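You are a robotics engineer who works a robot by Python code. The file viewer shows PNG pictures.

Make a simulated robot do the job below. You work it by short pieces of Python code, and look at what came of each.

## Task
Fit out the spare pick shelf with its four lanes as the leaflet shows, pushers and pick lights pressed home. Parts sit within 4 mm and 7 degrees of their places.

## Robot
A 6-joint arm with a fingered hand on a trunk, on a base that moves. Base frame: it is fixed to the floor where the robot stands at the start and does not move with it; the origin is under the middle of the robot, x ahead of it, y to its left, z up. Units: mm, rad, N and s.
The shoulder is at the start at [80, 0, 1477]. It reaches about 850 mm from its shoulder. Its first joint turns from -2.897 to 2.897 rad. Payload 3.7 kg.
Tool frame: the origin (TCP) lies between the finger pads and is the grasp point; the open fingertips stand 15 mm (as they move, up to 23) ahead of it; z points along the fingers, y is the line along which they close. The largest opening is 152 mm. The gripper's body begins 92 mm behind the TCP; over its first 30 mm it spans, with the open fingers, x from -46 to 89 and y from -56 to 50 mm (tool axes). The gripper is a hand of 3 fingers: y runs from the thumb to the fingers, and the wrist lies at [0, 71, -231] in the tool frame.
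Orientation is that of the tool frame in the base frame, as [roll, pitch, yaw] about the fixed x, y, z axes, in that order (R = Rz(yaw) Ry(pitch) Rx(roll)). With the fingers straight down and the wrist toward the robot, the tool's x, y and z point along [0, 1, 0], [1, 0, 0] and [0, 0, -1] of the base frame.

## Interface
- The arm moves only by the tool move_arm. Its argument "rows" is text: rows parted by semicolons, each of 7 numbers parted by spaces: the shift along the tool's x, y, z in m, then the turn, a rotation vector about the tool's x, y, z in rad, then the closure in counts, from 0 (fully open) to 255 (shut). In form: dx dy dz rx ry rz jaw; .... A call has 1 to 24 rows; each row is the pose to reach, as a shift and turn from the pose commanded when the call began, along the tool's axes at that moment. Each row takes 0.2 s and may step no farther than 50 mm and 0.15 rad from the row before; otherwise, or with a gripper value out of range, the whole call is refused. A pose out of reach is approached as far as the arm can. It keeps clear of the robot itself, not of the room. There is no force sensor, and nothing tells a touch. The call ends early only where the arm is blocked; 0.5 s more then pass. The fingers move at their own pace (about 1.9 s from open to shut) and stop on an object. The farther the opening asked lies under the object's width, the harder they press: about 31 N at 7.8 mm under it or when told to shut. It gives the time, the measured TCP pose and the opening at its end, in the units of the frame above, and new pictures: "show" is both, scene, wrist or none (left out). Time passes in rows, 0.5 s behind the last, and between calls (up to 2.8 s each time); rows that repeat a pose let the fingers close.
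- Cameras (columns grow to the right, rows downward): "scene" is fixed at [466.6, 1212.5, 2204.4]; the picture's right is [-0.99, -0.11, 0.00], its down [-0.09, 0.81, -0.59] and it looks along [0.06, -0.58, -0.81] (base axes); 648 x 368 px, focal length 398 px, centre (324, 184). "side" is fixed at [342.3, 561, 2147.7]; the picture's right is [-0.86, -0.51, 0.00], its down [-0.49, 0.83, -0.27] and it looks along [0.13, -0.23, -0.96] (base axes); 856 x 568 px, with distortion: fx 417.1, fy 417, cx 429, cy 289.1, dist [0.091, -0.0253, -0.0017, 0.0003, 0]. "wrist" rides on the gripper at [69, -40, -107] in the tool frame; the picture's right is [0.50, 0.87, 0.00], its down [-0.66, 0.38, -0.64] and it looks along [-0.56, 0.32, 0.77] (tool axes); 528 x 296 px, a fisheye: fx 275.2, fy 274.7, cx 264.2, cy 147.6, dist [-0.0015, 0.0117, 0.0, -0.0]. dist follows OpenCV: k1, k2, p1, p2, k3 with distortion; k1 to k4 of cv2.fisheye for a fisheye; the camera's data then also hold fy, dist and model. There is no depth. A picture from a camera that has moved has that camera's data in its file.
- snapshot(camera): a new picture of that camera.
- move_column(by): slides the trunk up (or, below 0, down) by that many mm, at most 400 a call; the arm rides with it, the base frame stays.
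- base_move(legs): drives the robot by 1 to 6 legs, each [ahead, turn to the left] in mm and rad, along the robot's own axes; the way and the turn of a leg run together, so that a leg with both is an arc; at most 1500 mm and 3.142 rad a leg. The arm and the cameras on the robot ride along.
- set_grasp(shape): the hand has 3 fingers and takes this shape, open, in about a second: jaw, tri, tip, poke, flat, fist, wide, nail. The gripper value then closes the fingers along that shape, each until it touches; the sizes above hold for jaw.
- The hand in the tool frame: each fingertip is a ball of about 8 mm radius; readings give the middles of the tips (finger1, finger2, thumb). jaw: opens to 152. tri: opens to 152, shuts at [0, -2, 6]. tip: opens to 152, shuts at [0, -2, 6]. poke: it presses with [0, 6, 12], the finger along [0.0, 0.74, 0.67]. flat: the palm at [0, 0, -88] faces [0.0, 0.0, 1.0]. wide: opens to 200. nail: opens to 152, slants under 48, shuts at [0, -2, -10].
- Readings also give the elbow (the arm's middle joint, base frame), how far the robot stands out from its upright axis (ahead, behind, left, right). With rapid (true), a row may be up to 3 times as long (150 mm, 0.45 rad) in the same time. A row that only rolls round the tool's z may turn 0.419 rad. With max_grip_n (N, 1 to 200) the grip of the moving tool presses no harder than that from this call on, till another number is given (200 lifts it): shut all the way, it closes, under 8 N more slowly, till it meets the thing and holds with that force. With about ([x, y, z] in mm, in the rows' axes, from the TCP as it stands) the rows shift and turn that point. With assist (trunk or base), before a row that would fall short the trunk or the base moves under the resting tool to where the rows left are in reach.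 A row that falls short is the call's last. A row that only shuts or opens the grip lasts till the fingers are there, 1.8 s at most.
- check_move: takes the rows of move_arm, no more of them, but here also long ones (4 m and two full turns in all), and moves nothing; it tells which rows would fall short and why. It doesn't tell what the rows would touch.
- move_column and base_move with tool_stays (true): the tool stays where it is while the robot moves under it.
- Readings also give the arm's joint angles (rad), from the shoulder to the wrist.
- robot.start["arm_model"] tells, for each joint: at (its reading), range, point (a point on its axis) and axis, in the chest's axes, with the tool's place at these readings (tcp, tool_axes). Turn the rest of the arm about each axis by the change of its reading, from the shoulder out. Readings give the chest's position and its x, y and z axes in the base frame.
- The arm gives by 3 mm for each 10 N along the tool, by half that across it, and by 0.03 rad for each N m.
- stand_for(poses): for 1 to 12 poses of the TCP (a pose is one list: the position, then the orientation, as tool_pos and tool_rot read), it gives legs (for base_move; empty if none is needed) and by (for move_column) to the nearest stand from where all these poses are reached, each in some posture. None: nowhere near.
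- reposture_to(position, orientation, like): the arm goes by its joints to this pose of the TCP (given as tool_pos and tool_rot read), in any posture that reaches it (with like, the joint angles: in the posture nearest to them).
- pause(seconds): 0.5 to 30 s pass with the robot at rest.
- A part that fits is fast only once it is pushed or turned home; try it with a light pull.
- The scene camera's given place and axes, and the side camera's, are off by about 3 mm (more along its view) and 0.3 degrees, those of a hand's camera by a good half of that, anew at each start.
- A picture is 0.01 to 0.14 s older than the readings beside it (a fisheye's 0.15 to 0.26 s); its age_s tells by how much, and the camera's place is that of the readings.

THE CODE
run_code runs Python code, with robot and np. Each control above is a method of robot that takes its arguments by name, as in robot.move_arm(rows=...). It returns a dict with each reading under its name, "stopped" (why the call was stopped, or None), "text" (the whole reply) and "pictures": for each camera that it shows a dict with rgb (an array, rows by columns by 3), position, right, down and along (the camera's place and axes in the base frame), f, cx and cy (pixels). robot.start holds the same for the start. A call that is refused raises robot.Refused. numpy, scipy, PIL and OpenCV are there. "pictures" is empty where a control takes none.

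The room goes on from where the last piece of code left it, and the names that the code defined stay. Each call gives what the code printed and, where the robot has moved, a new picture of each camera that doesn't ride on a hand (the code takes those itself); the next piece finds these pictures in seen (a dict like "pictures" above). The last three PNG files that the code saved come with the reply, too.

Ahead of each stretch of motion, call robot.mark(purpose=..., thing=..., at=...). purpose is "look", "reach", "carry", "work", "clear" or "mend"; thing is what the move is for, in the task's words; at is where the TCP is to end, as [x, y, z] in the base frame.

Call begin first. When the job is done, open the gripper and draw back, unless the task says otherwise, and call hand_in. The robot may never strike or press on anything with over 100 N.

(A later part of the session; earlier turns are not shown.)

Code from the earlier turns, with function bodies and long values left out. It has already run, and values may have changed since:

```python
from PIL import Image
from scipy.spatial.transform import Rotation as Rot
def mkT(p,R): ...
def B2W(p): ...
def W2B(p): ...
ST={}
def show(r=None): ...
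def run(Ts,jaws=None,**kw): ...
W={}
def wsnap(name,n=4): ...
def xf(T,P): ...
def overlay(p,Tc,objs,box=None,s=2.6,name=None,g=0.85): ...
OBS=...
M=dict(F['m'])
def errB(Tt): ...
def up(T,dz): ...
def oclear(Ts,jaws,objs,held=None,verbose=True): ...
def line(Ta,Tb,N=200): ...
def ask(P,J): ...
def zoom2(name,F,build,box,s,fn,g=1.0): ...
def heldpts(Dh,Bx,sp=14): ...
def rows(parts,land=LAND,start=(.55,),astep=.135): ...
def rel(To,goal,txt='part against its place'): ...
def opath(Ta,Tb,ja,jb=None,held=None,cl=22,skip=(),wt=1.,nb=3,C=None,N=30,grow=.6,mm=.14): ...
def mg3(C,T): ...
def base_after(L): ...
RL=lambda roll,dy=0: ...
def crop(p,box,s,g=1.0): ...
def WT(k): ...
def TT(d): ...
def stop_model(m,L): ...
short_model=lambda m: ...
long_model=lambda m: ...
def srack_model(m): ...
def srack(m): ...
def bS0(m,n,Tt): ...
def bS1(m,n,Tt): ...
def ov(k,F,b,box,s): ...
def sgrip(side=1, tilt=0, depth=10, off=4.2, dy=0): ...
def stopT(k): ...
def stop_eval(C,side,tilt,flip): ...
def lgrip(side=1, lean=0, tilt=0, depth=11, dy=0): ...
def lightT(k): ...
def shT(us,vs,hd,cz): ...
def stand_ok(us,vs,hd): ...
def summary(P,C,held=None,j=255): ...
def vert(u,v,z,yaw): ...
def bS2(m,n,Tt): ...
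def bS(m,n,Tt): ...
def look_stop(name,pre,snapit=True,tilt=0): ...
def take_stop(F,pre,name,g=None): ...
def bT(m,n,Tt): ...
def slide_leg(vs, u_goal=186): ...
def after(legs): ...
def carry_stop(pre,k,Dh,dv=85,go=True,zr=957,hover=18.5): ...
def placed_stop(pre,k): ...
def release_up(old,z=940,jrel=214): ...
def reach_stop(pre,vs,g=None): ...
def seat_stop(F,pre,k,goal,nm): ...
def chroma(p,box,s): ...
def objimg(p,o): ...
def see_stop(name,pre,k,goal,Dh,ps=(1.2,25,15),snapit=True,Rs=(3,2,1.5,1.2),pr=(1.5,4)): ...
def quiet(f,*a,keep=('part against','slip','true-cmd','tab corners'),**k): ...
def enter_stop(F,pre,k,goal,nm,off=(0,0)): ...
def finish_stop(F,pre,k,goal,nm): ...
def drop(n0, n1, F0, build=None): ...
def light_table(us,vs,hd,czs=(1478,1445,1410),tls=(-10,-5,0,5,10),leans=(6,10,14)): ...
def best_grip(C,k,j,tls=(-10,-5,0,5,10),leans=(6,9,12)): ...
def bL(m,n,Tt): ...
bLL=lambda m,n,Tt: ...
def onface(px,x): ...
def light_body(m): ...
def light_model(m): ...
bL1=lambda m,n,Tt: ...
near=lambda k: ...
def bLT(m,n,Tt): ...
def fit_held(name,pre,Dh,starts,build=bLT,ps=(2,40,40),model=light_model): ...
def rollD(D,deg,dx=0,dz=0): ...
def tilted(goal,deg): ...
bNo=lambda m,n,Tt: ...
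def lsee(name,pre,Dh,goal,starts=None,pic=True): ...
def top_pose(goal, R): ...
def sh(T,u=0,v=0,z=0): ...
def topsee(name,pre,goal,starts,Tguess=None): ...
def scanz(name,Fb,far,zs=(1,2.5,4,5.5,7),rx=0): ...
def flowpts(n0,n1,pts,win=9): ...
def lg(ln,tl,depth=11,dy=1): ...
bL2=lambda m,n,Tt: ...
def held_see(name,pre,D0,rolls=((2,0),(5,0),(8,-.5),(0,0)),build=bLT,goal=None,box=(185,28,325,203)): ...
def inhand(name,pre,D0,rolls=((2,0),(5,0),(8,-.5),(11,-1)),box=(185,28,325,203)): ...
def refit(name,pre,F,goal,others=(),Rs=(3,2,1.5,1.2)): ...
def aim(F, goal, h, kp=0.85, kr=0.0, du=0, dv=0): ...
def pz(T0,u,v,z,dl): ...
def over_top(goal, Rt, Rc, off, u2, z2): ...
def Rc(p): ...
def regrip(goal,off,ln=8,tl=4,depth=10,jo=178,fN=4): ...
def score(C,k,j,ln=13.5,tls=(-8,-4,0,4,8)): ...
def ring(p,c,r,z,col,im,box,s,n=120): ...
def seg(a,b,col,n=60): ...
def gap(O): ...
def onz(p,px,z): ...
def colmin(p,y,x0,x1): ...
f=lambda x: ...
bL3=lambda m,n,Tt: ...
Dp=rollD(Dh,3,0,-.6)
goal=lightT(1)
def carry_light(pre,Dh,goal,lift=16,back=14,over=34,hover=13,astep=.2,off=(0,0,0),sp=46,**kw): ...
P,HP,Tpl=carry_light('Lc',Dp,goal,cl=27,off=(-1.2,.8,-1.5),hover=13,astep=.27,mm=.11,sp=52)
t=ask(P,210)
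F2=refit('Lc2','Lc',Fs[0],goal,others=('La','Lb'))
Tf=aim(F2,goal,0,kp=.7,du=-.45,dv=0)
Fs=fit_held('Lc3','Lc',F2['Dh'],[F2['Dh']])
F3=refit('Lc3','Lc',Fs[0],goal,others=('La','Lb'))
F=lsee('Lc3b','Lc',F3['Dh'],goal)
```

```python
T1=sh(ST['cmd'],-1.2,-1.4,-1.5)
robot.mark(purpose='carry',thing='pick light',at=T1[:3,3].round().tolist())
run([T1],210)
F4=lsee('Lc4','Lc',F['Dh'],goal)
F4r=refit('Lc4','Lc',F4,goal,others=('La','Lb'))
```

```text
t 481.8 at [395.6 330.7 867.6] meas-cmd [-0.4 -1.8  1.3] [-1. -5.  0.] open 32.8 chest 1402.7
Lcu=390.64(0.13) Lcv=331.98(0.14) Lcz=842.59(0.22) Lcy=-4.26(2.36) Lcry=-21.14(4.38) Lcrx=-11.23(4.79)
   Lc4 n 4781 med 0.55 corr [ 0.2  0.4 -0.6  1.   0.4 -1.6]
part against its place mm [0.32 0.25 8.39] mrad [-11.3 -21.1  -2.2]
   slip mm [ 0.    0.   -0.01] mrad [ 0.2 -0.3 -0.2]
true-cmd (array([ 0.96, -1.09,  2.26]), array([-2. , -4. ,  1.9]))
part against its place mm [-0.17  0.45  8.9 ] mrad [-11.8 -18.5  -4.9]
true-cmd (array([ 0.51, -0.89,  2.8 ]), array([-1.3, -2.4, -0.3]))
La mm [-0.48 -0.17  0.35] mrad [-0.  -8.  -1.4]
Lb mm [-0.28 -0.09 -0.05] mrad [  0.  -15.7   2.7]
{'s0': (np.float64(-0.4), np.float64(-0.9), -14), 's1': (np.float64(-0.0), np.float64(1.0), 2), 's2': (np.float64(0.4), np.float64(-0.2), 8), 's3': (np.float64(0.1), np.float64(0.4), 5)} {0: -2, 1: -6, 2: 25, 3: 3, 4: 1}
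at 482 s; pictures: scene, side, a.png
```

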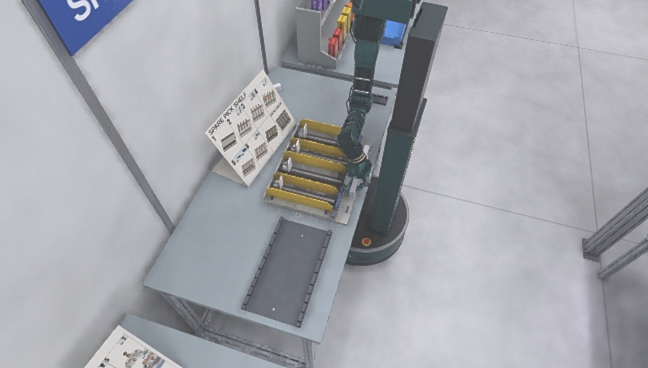

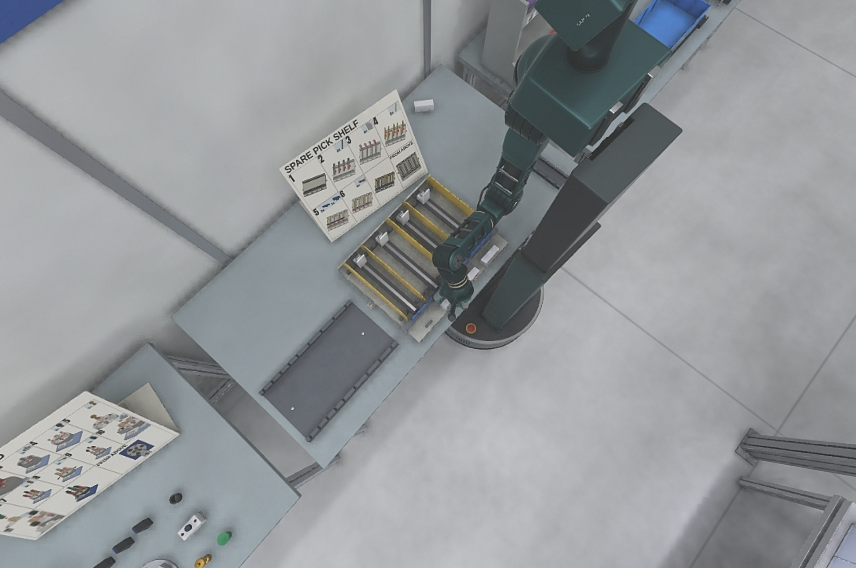

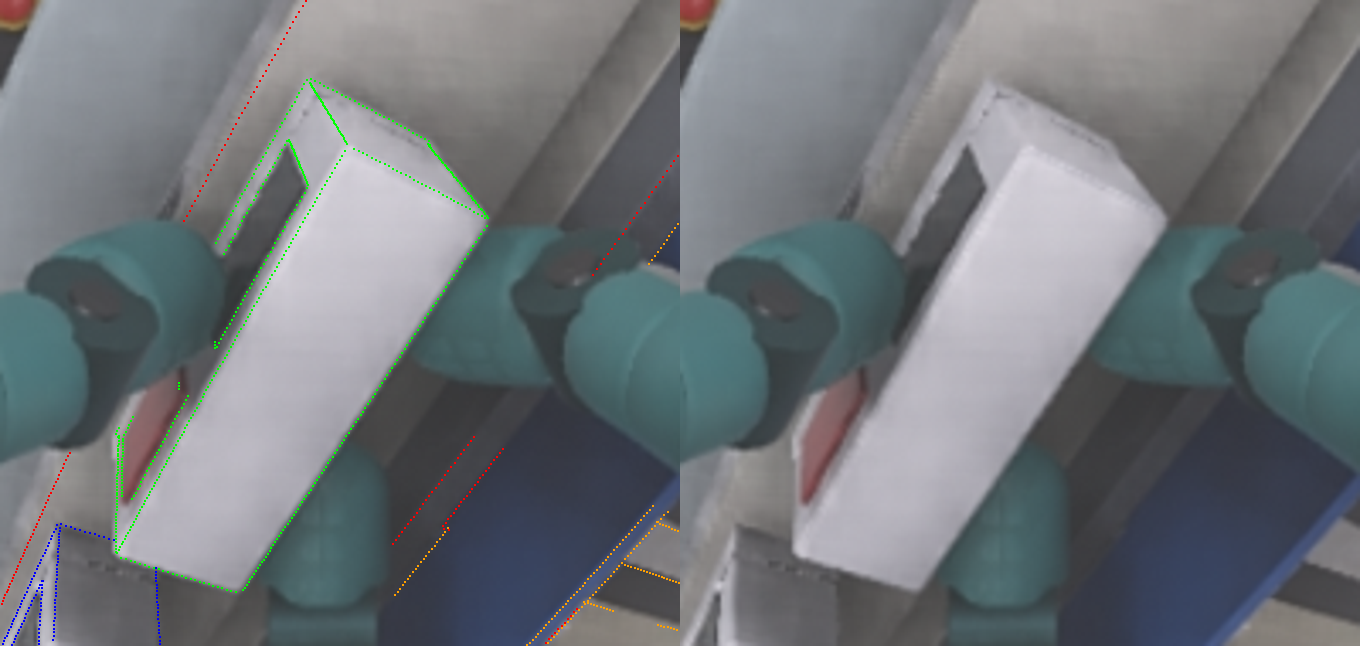

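```python
T2=sh(ST['cmd'],0,0,-5)
robot.mark(purpose='carry',thing='pick light',at=T2[:3,3].round().tolist())
run([sh(ST['cmd'],0,0,-2.7),T2],210)
F5=lsee('Lc5','Lc',F4['Dh'],goal,starts=[F4['Dh'],rollD(F4['Dh'],3,0,0)])
```

```text
t 482.5 at [396.2 331.  865.1] meas-cmd [ 0.2 -1.4  3.8] [-0. -2.  1.] open 32.7 chest 1402.8
Lcu=390.20(0.13) Lcv=331.49(0.14) Lcz=840.51(0.23) Lcy=-4.69(2.41) Lcry=-23.16(4.36) Lcrx=-16.78(4.67)
   Lc5 n 4628 med 0.56 corr [-0.3 -0.4 -0.8 -1.1 -0.6 -2.9]
Lcu=390.28(0.13) Lcv=331.52(0.14) Lcz=840.55(0.23) Lcy=-3.65(2.37) Lcry=-27.94(4.46) Lcrx=-16.23(4.65)
   Lc5 n 4639 med 0.56 corr [-0.3 -0.4 -0.7 -1.2 -0.7 -2.8]
part against its place mm [-0.12 -0.25  6.31] mrad [-16.8 -23.1  -2.7]
   slip mm [ 0.1  -0.15  0.54] mrad [-6.9 -2.3 -0.8]
part against its place mm [-0.04 -0.22  6.35] mrad [-16.2 -27.9  -1.7]
   slip mm [ 0.17 -0.13  0.59] mrad [-6.2 -7.   0.2]
true-cmd (array([ 0.44, -1.47,  4.63]), array([-0.7, -3.7,  2.3]))
at 482 s; pictures: scene, side, a.png
```

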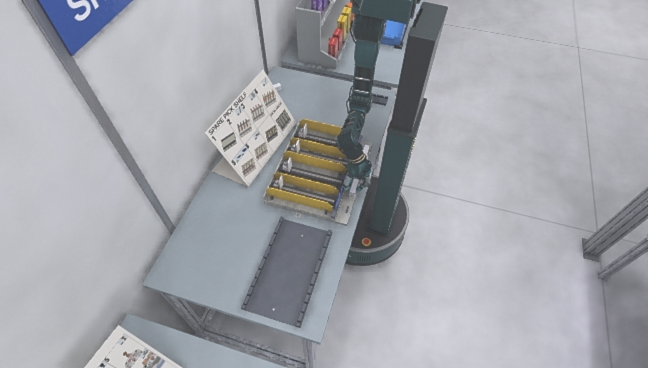

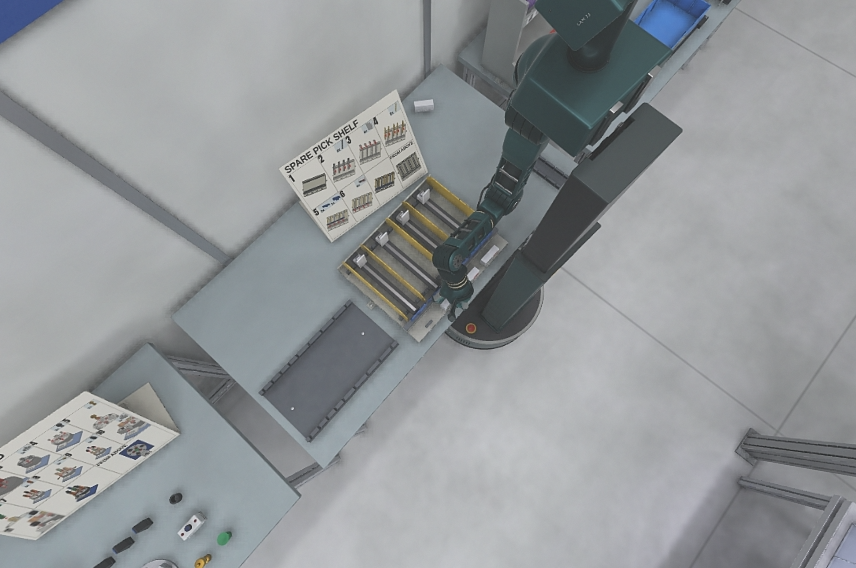

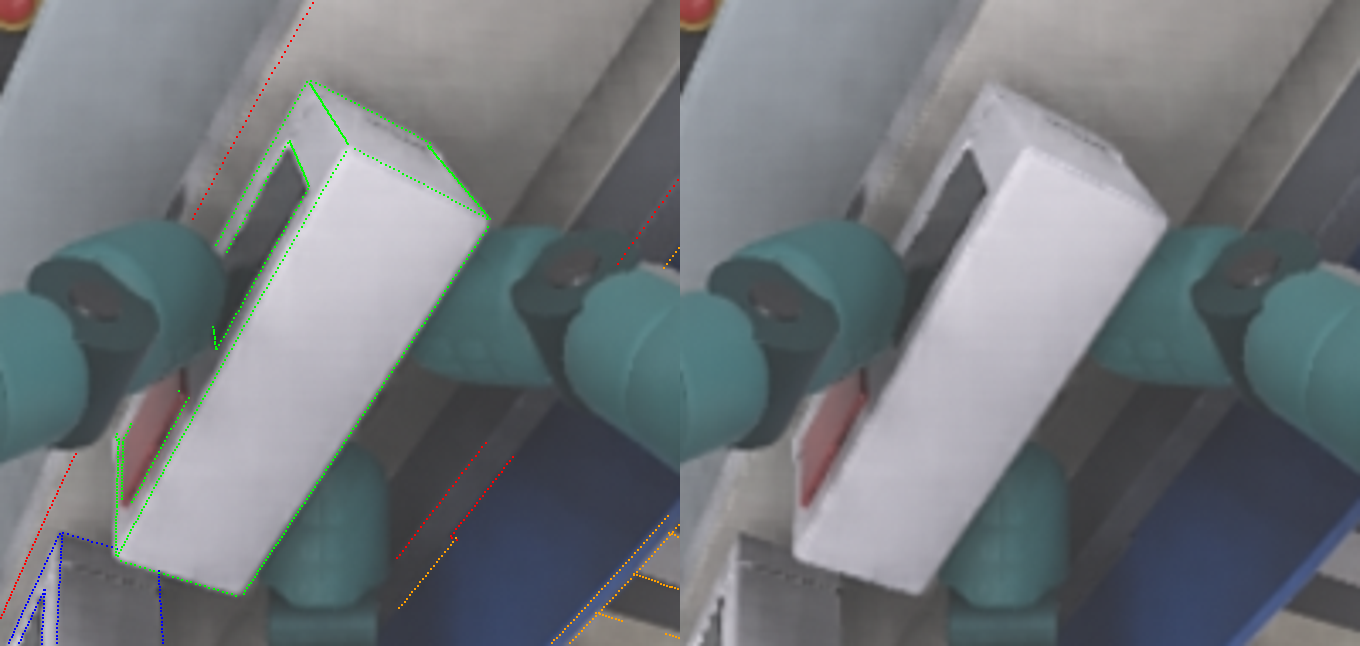

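```python
T3=sh(ST['cmd'],.3,.2,-2)
robot.mark(purpose='work',thing='pick light',at=T3[:3,3].round().tolist())
run([T3],210)
F6=lsee('Lc6','Lc',F5['Dh'],goal,starts=[F5['Dh'],rollD(F5['Dh'],3,0,0)])
```

```text
t 483.0 at [395.3 331.4 864.6] meas-cmd [-1.  -1.2  5.3] [ 2. -2.  0.] open 33.0 chest 1402.7
Lcu=390.26(0.13) Lcv=331.50(0.14) Lcz=839.21(0.22) Lcy=-10.89(2.42) Lcry=-49.08(4.35) Lcrx=-40.79(4.84)
   Lc6 n 4559 med 0.56 corr [-0.5  0.4  1.  -0.1  0.7 -2.3]
Lcu=390.35(0.13) Lcv=331.54(0.14) Lcz=839.26(0.22) Lcy=-9.01(2.40) Lcry=-54.28(4.47) Lcrx=-39.63(4.85)
   Lc6 n 4564 med 0.56 corr [-0.5  0.5  1.  -0.1  0.6 -2.2]
part against its place mm [-0.07 -0.24  5.01] mrad [-41.  -48.9  -9.7]
   slip mm [ 0.54 -0.62  1.34] mrad [-25.5 -26.9  -6.6]
part against its place mm [ 0.03 -0.19  5.06] mrad [-39.8 -54.1  -7.9]
   slip mm [ 0.63 -0.57  1.4 ] mrad [-24.2 -32.1  -4.7]
true-cmd (array([-0.29, -1.1 ,  3.97]), array([ 0.6, -2.6,  2. ]))
at 483 s; pictures: scene, side, a.png
```

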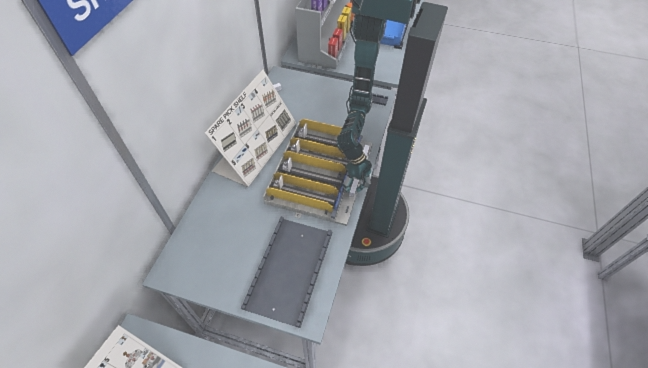

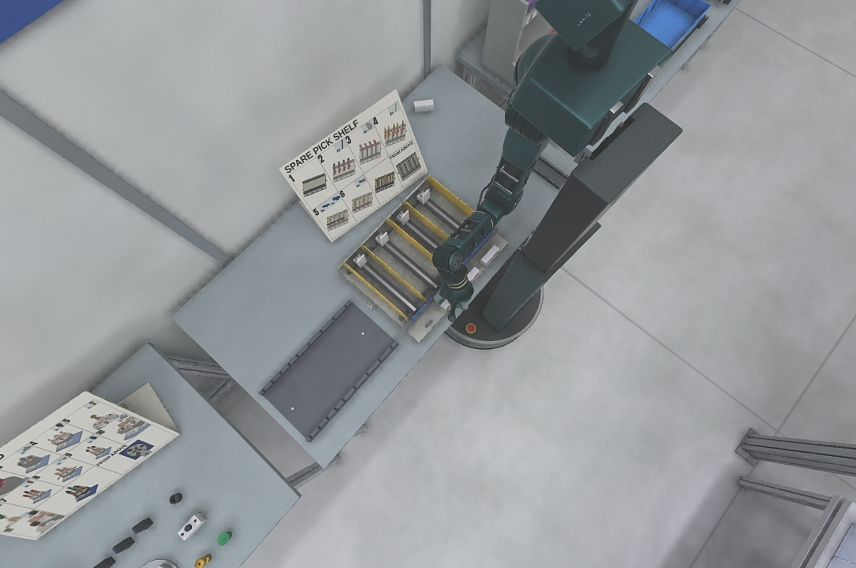

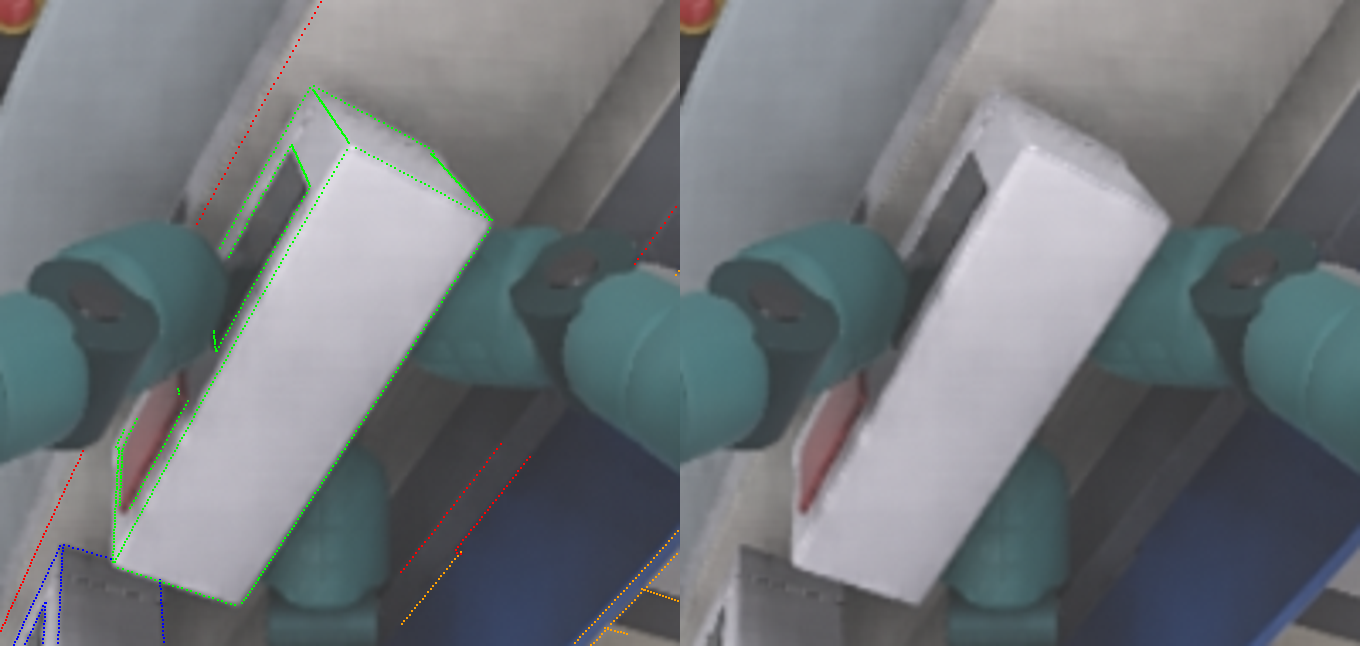

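```python
off=B2W([.5,-1.1,2.4]); T0=ST['cmd'].copy(); Rt=F6['Tn'][:3,:3]; Rc_=T0[:3,:3]
Tt_=over_top(goal,Rt,Rc_,off,4.2,52.5)
Te=sh(T0,1.0,0,1.6)
print('tips at top pose',W2B(xf(mkT(Tt_[:3,3]+off,Rt),np.array([[5.5,3.2,6],[-5.5,3.2,6],[0,-5.5,6.]]))-goal[:3,3]).round(1))
print(W2B(Tt_[:3,3]-Te[:3,3]).round(1))
Tm=up(Te,14); Tu=mkT(np.r_[(Te[:2,3]+Tt_[:2,3])/2,Tt_[2,3]-2],Rc_)
P=[Te,Te,Tm,Tu,Tt_,Tt_]; J=[210,178,178,178,178,255]
print([oclear([mkT(T_[:3,3]+off,T_[:3,:3])],j,near(3),verbose=False).min().round(1) for T_,j in zip(P,J)],min(mg3(ST['C'],T_) for T_ in P))
ask(P,J)
```

```text
tips at top pose [[ 4.2  8.1 53.8]
 [ 4.2 -2.8 52.5]
 [-4.4  2.8 52.1]]
[-7.2  2.2 29.6]
[np.float64(3.5), np.float64(1.6), np.float64(4.0), np.float64(9.9), np.float64(13.9), np.float64(25.2)] 0.24102013481138962
every row is in reach
fingertips at the last pose, as now bent (base frame): [[460.0, 270.0, 891.0], [453.0, 235.0, 888.0], [424.0, 259.0, 884.0]]
at 483 s; pictures: scene, side
```

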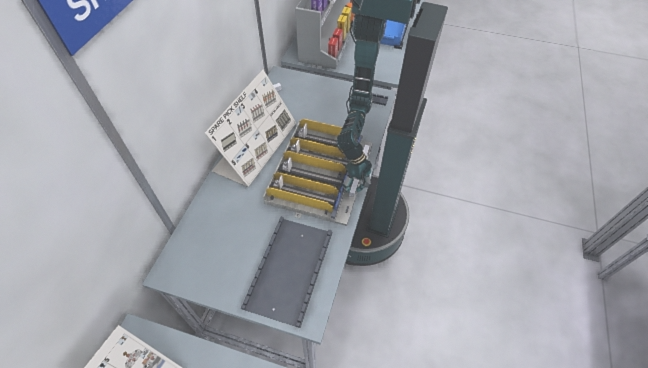

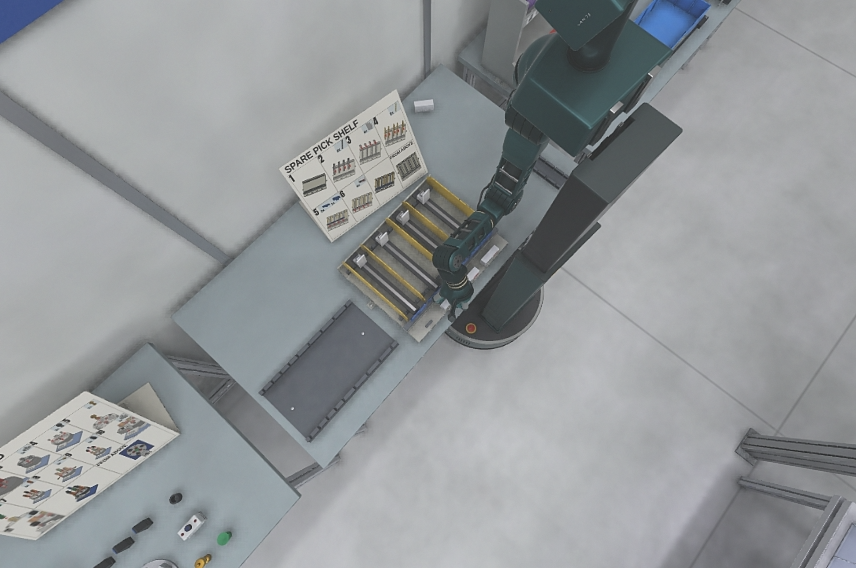

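```python
robot.mark(purpose='work',thing='pick light',at=Tt_[:3,3].round().tolist())
run(P,J); show()
Fs=topsee('Lc7','Lc',goal,[(3,0,5),(0,0,5.5),(7,0,5)])
```

```text
t 487.5 at [388.5 333.  892.7] meas-cmd [-1.5 -1.9  2.2] [-2. -3.  1.] open 0.1 chest 1402.7
t 487.5 stopped None tcpB [388.5 333.  892.7] rot [3.016, -0.116, 1.383] open 0.1 q [-1.71, -0.045, 0.0, 2.011, 0.576, -1.77, 1.777]
  tips [[5.8, 3.9, 6.9], [-7.2, 3.5, 7.1], [0.4, -7.3, 5.8]] base [368.2  37.7] -3.9 chest z 1402.7
Lcu=390.41(0.19) Lcv=331.47(0.17) Lcz=839.50(0.51) Lcy=-1.15(5.56) Lcry=-16.04(6.05) Lcrx=-42.09(6.58)
   Lc7 n 4381 med 0.47 corr [-0.5 -0.   0.7 -1.   0.1 -0.6]
Lcu=390.36(0.19) Lcv=331.47(0.17) Lcz=839.53(0.51) Lcy=-1.01(5.58) Lcry=-14.16(6.05) Lcrx=-42.31(6.59)
   Lc7 n 4382 med 0.47 corr [-0.5 -0.   0.7 -0.9  0.1 -0.6]
Lcu=390.44(0.20) Lcv=331.48(0.17) Lcz=839.58(0.52) Lcy=-0.95(5.53) Lcry=-18.98(6.13) Lcrx=-42.25(6.56)
   Lc7 n 4377 med 0.47 corr [-0.5 -0.   0.7 -1.   0.  -0.6]
part against its place mm [ 0.08 -0.27  5.3 ] mrad [-42.1 -16.1   0.7]
part against its place mm [ 0.04 -0.27  5.33] mrad [-42.3 -14.2   0.9]
part against its place mm [ 0.12 -0.26  5.38] mrad [-42.2 -19.    0.8]
true-cmd (array([-0.58, -1.62,  1.72]), array([-2.2, -4. ,  0.7])) tips [[3.9, 8.0, 52.4], [3.6, -4.9, 50.6], [-7.3, 2.6, 51.4]]
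at 488 s; pictures: scene, side, a.png
```

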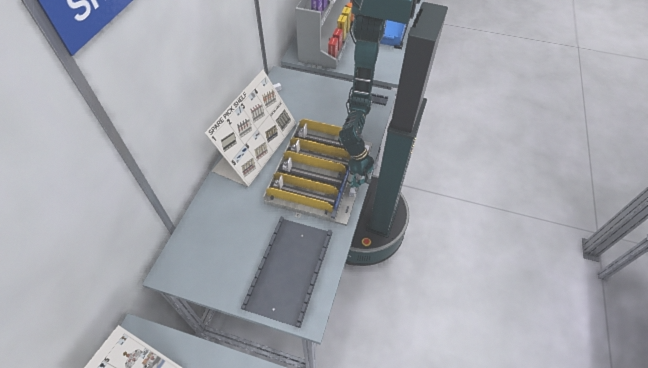

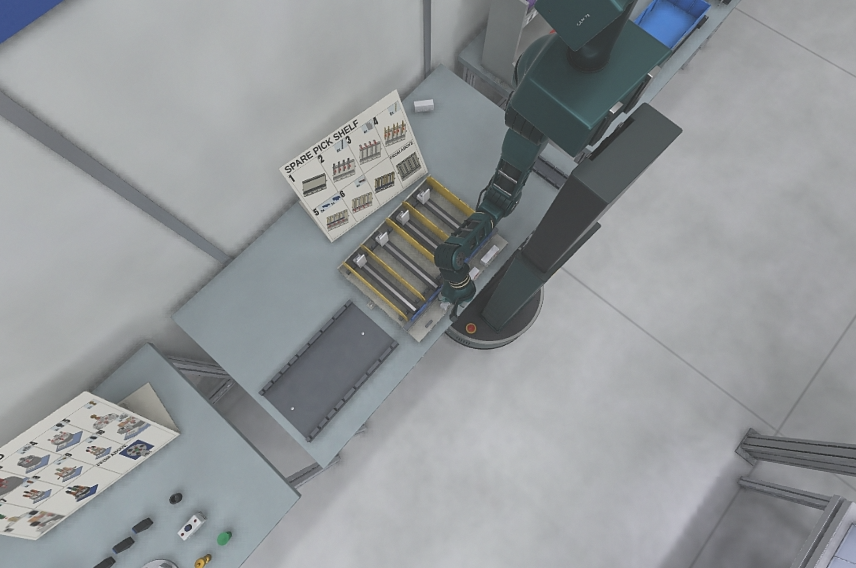

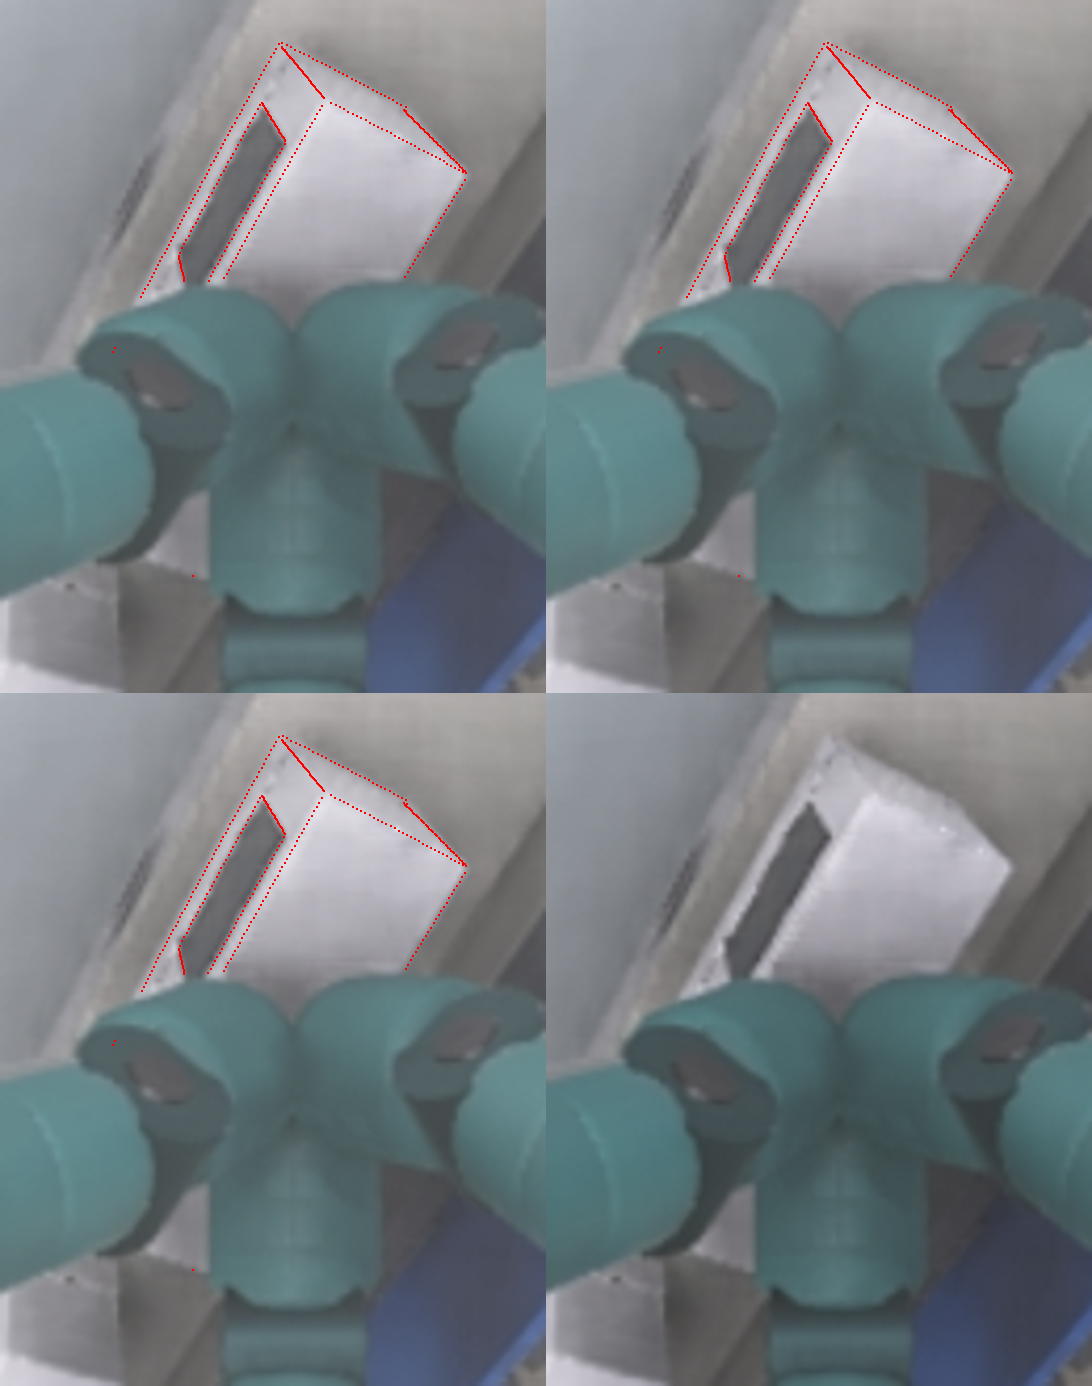

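```python
T0=ST['cmd'].copy(); P=[sh(T0,1.3,0,-3),sh(T0,1.6,0,-8),sh(T0,1.9,0,-13),sh(T0,2.0,0,-17)]
robot.mark(purpose='work',thing='pick light',at=P[-1][:3,3].round().tolist())
run(P,255,max_grip_n=30); show()
Fs=topsee('Lc8','Lc',goal,[(0,0,0),(2,0,2.5),(4,0,0.5)])
```

```text
t 488.7 at [392.1 333.4 881.3] meas-cmd [ 0.1 -1.5  7.8] [ 2. -1. -1.] open 0.1 chest 1402.8
t 488.7 stopped None tcpB [392.1 333.4 881.3] rot [3.018, -0.12, 1.38] open 0.1 q [-1.698, -0.051, 0.0, 1.972, 0.576, -1.738, 1.744]
  tips [[4.8, 2.8, 5.3], [-4.4, 2.8, 5.9], [0.2, -6.1, 5.3]] base [368.2  37.7] -3.9 chest z 1402.8
Lcu=390.24(0.19) Lcv=331.32(0.19) Lcz=834.65(0.49) Lcy=-9.84(4.73) Lcry=-6.93(6.36) Lcrx=-12.99(7.24)
   Lc8 n 4572 med 0.48 corr [-0.9  0.4 -0.  -0.8 -0.2 -2.9]
Lcu=390.17(0.19) Lcv=331.41(0.19) Lcz=835.20(0.53) Lcy=-8.44(4.70) Lcry=-11.66(6.59) Lcrx=-15.77(7.17)
   Lc8 n 4572 med 0.48 corr [-0.9  0.4 -0.1 -0.8 -0.2 -2.9]
Lcu=390.29(0.18) Lcv=331.36(0.19) Lcz=834.82(0.51) Lcy=-9.64(4.58) Lcry=-12.61(6.46) Lcrx=-13.60(7.12)
   Lc8 n 4571 med 0.48 corr [-0.9  0.4 -0.  -0.8 -0.2 -2.9]
part against its place mm [-0.08 -0.42  0.45] mrad [-13.   -6.9  -7.7]
part against its place mm [-0.15 -0.33  1.  ] mrad [-15.8 -11.6  -6.4]
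part against its place mm [-0.04 -0.38  0.62] mrad [-13.6 -12.6  -7.6]
true-cmd (array([ 0.43, -1.93,  8.04]), array([ 0.4, -2.4,  1.2])) tips [[5.6, 6.5, 43.0], [5.7, -2.5, 41.3], [-3.2, 2.1, 41.3]]
at 489 s; pictures: scene, side, a.png
```

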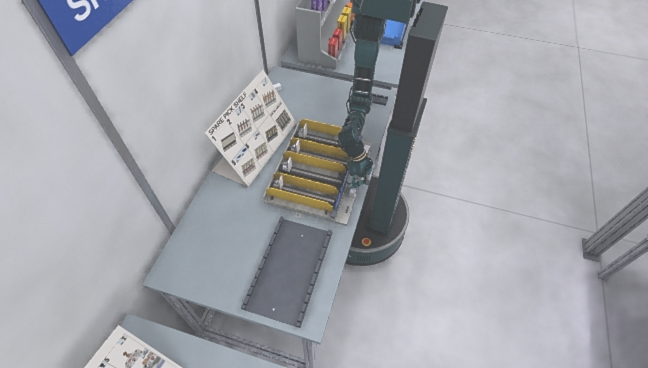

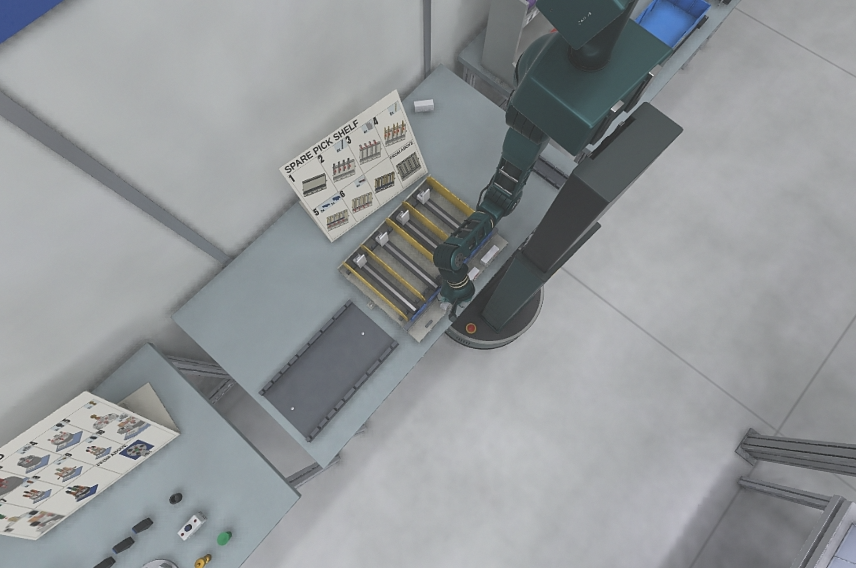

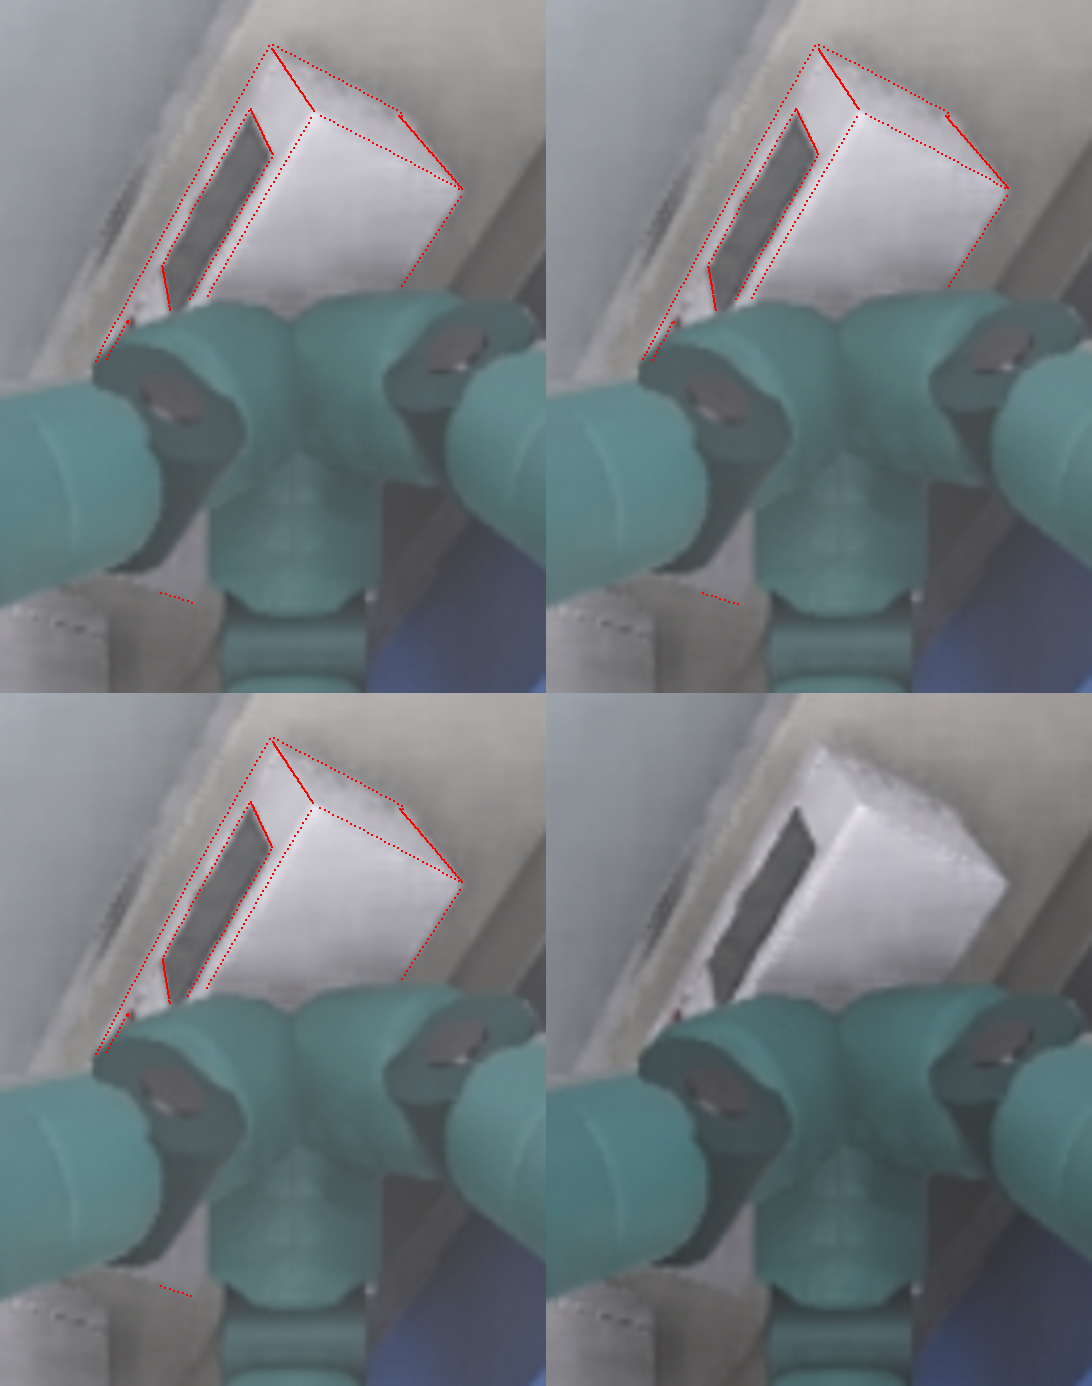

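```python
T0=ST['cmd'].copy(); P=[sh(T0,0,0,-2.6)]
robot.mark(purpose='work',thing='pick light',at=P[-1][:3,3].round().tolist())
run(P,255); show()
Fp=Fs[0]
Fs=topsee('Lc9','Lc',goal,[(0,0,0),(2,0,1)])
_=drop('Lc8','Lc9',Fp,build=bLT)
```

```text
t 489.1 at [392.3 333.3 881.2] meas-cmd [ 0.2 -1.6 10.3] [ 2.  1. -1.] open 0.1 chest 1402.8
t 489.1 stopped None tcpB [392.3 333.3 881.2] rot [3.02, -0.12, 1.38] open 0.1 q [-1.698, -0.051, 0.0, 1.97, 0.576, -1.737, 1.742]
  tips [[4.8, 2.8, 5.3], [-4.4, 2.8, 5.9], [0.2, -6.1, 5.3]] base [368.2  37.7] -3.9 chest z 1402.8
Lcu=390.29(0.18) Lcv=331.42(0.20) Lcz=834.97(0.41) Lcy=-4.74(4.82) Lcry=-11.12(6.13) Lcrx=-13.26(6.79)
   Lc9 n 4572 med 0.47 corr [-0.8  0.1 -0.1 -2.8 -0.7 -2.3]
Lcu=390.28(0.18) Lcv=331.47(0.19) Lcz=835.13(0.40) Lcy=-4.52(4.75) Lcry=-14.23(6.24) Lcrx=-12.92(6.62)
   Lc9 n 4575 med 0.47 corr [-0.8  0.1 -0.1 -2.8 -0.6 -2.3]
part against its place mm [-0.04 -0.32  0.77] mrad [-13.3 -11.1  -2.6]
part against its place mm [-0.04 -0.27  0.93] mrad [-12.9 -14.2  -2.4]
true-cmd (array([ 0.32, -1.91, 10.61]), array([ 0.6, -2.7,  0.8])) tips [[5.5, 6.6, 43.0], [5.6, -2.5, 41.3], [-3.3, 2.1, 41.3]]
Lc8 Lc9 n 2887 tool moved [-0.11  0.01 -0.01] commanded [ 0.   0.  -2.6] rot [-0.1  0.3  0.4] med 0.09
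at 489 s; pictures: scene, side, a.png
```

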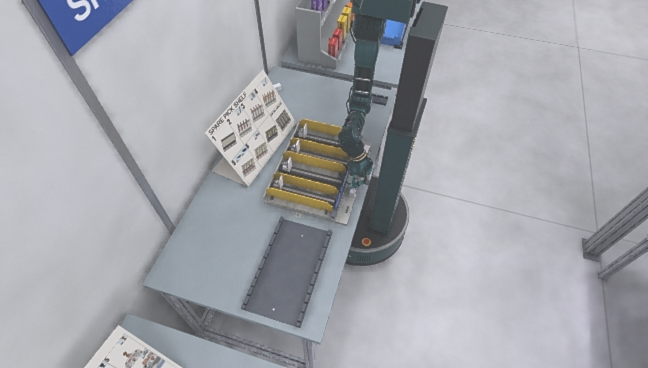

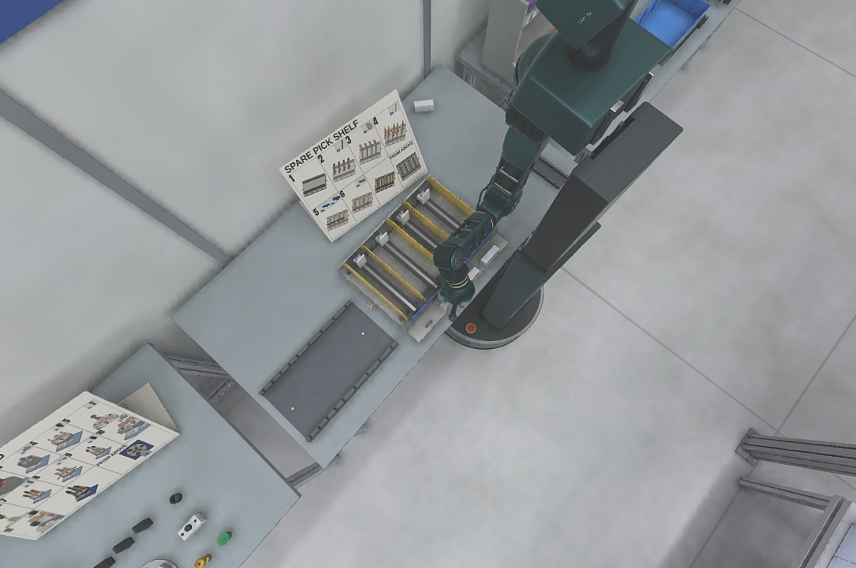

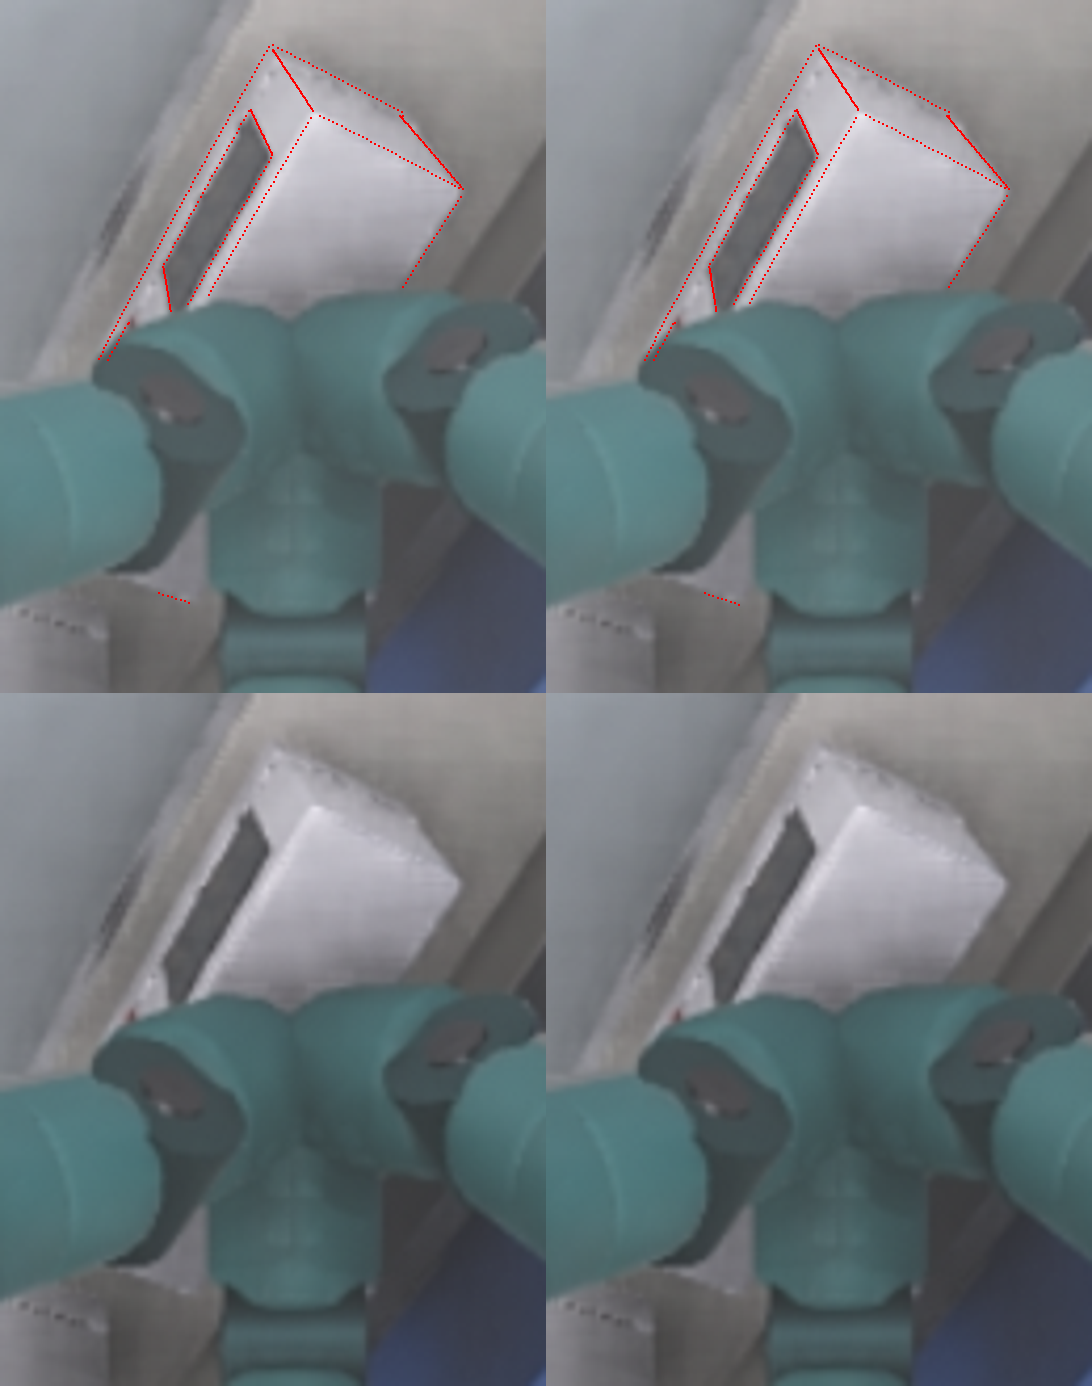

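```python
off=B2W([.3,-1.3,2.3])
for tl in(-8,-4,0,4,8):
    G=goal@lg(8,tl,10); print(tl,np.degrees(Rot.from_matrix(G[:3,:3]@ST['cmd'][:3,:3].T).magnitude()).round(1),round(mg3(ST['C'],G),2))
```

```text
-8 14.7 0.14
-4 10.8 0.18
0 6.8 0.23
4 3.0 0.28
8 1.6 0.35
at 489 s; pictures: none, as the robot has not moved
```

```python
G,Gc=regrip(goal,off,ln=8,tl=6)
D0=np.linalg.inv(G)@goal
Fa=lsee('Lc10','Lc',D0,goal)
```

```text
[np.float64(18.2), np.float64(20.8), np.float64(7.5), np.float64(7.5), np.float64(5.6), np.float64(4.2), np.float64(3.8), np.float64(5.8)] 0.24780240126263187
every row is in reach
fingertips at the last pose, as now bent (base frame): [[456.0, 256.0, 857.0], [455.0, 246.0, 856.0], [447.0, 253.0, 856.0]]
t 492.0 at [396.  332.  861.6] meas-cmd [ 0.1 -1.4  1.8] [-4.  3.  7.] open 31.8 chest 1402.7
t 492.0 stopped None tcpB [396.  332.  861.6] rot [3.004, -0.1, 1.385] open 31.8 q [-1.695, -0.056, 0.0, 1.908, 0.559, -1.696, 1.709]
  tips [[19.1, 10.7, 5.1], [-19.0, 10.8, 4.6], [0.1, -23.9, 6.0]] base [368.2  37.7] -3.9 chest z 1402.7
Lcu=390.24(0.16) Lcv=331.27(0.18) Lcz=834.31(0.25) Lcy=-9.27(2.77) Lcry=-11.15(5.08) Lcrx=-10.60(4.89)
   Lc10 n 4282 med 0.54 corr [-1.1 -0.3  0.3 -1.1  3.3 -3.2]
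part against its place mm [-0.08 -0.47  0.11] mrad [-10.6 -11.1  -7.1]
   slip mm [ 0.06 -0.37  0.68] mrad [ -9.5 -11.9 -15.8]
true-cmd (array([ 0.17, -1.32,  1.72]), array([-1.2,  0.9,  8.7]))
at 492 s; pictures: scene, side, a.png
```

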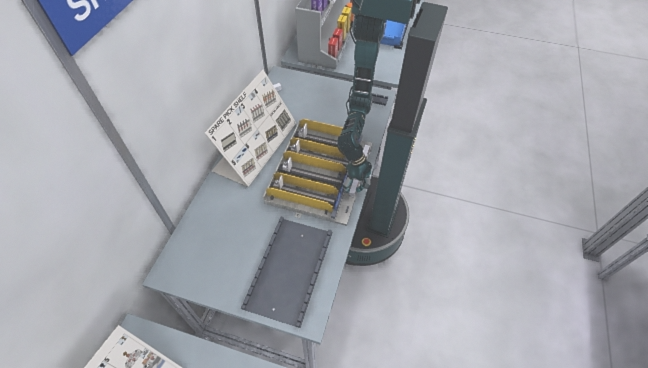

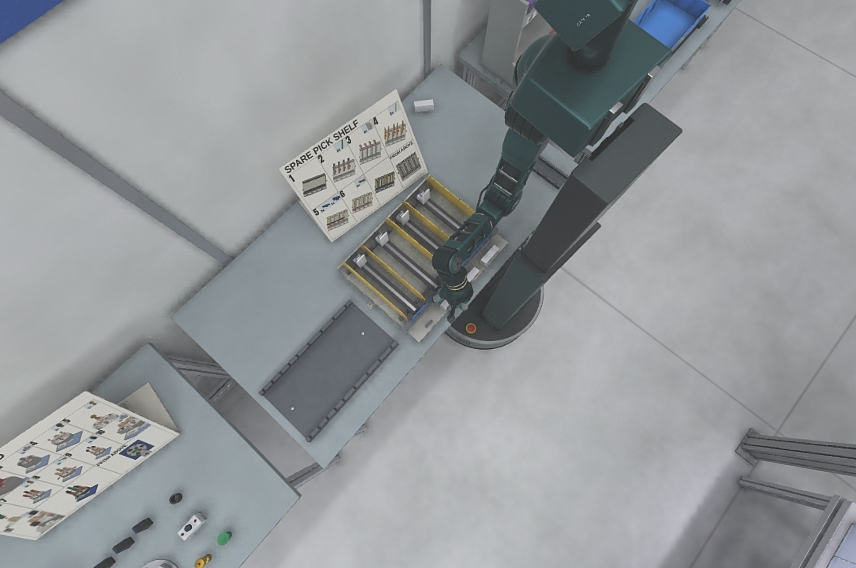

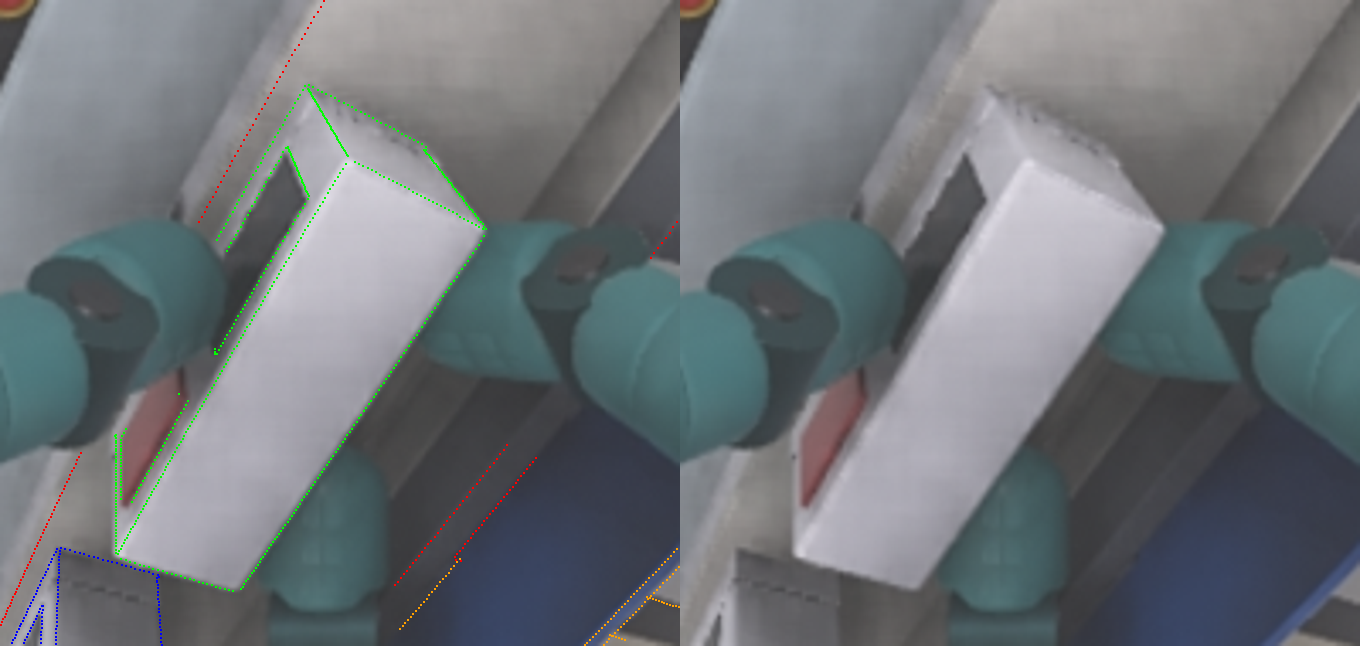

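```python
Tp=sh(Gc,.8,0,3)
robot.mark(purpose='work',thing='pick light',at=Tp[:3,3].round().tolist())
run([Tp],210)
Fb=lsee('Lc11','Lc',Fa['Dh'],goal)
_=drop('Lc10','Lc11',Fa,build=bLT)
```

```text
t 492.5 at [396.3 332.1 863.2] meas-cmd [-0.3 -1.3  0.4] [-6.  3.  6.] open 30.3 chest 1403.4
Lcu=390.24(0.15) Lcv=331.20(0.17) Lcz=834.28(0.24) Lcy=-9.56(2.61) Lcry=-10.00(4.84) Lcrx=-13.22(4.59)
   Lc11 n 4316 med 0.53 corr [-1.3 -0.5  0.6 -0.4  3.9 -2.4]
part against its place mm [-0.09 -0.54  0.07] mrad [-13.3 -10.   -7.4]
   slip mm [-0.01  0.16 -0.89] mrad [-2.1  1.3 -0.6]
true-cmd (array([-0.64, -1.52, -0.42]), array([-1.8,  0.8,  9. ]))
Lc10 Lc11 n 2280 tool moved [-0.01 -0.17  0.85] commanded [0.8 0.  3. ] rot [-0.5 -1.2  0.1] med 0.11
at 493 s; pictures: scene, side, a.png
```

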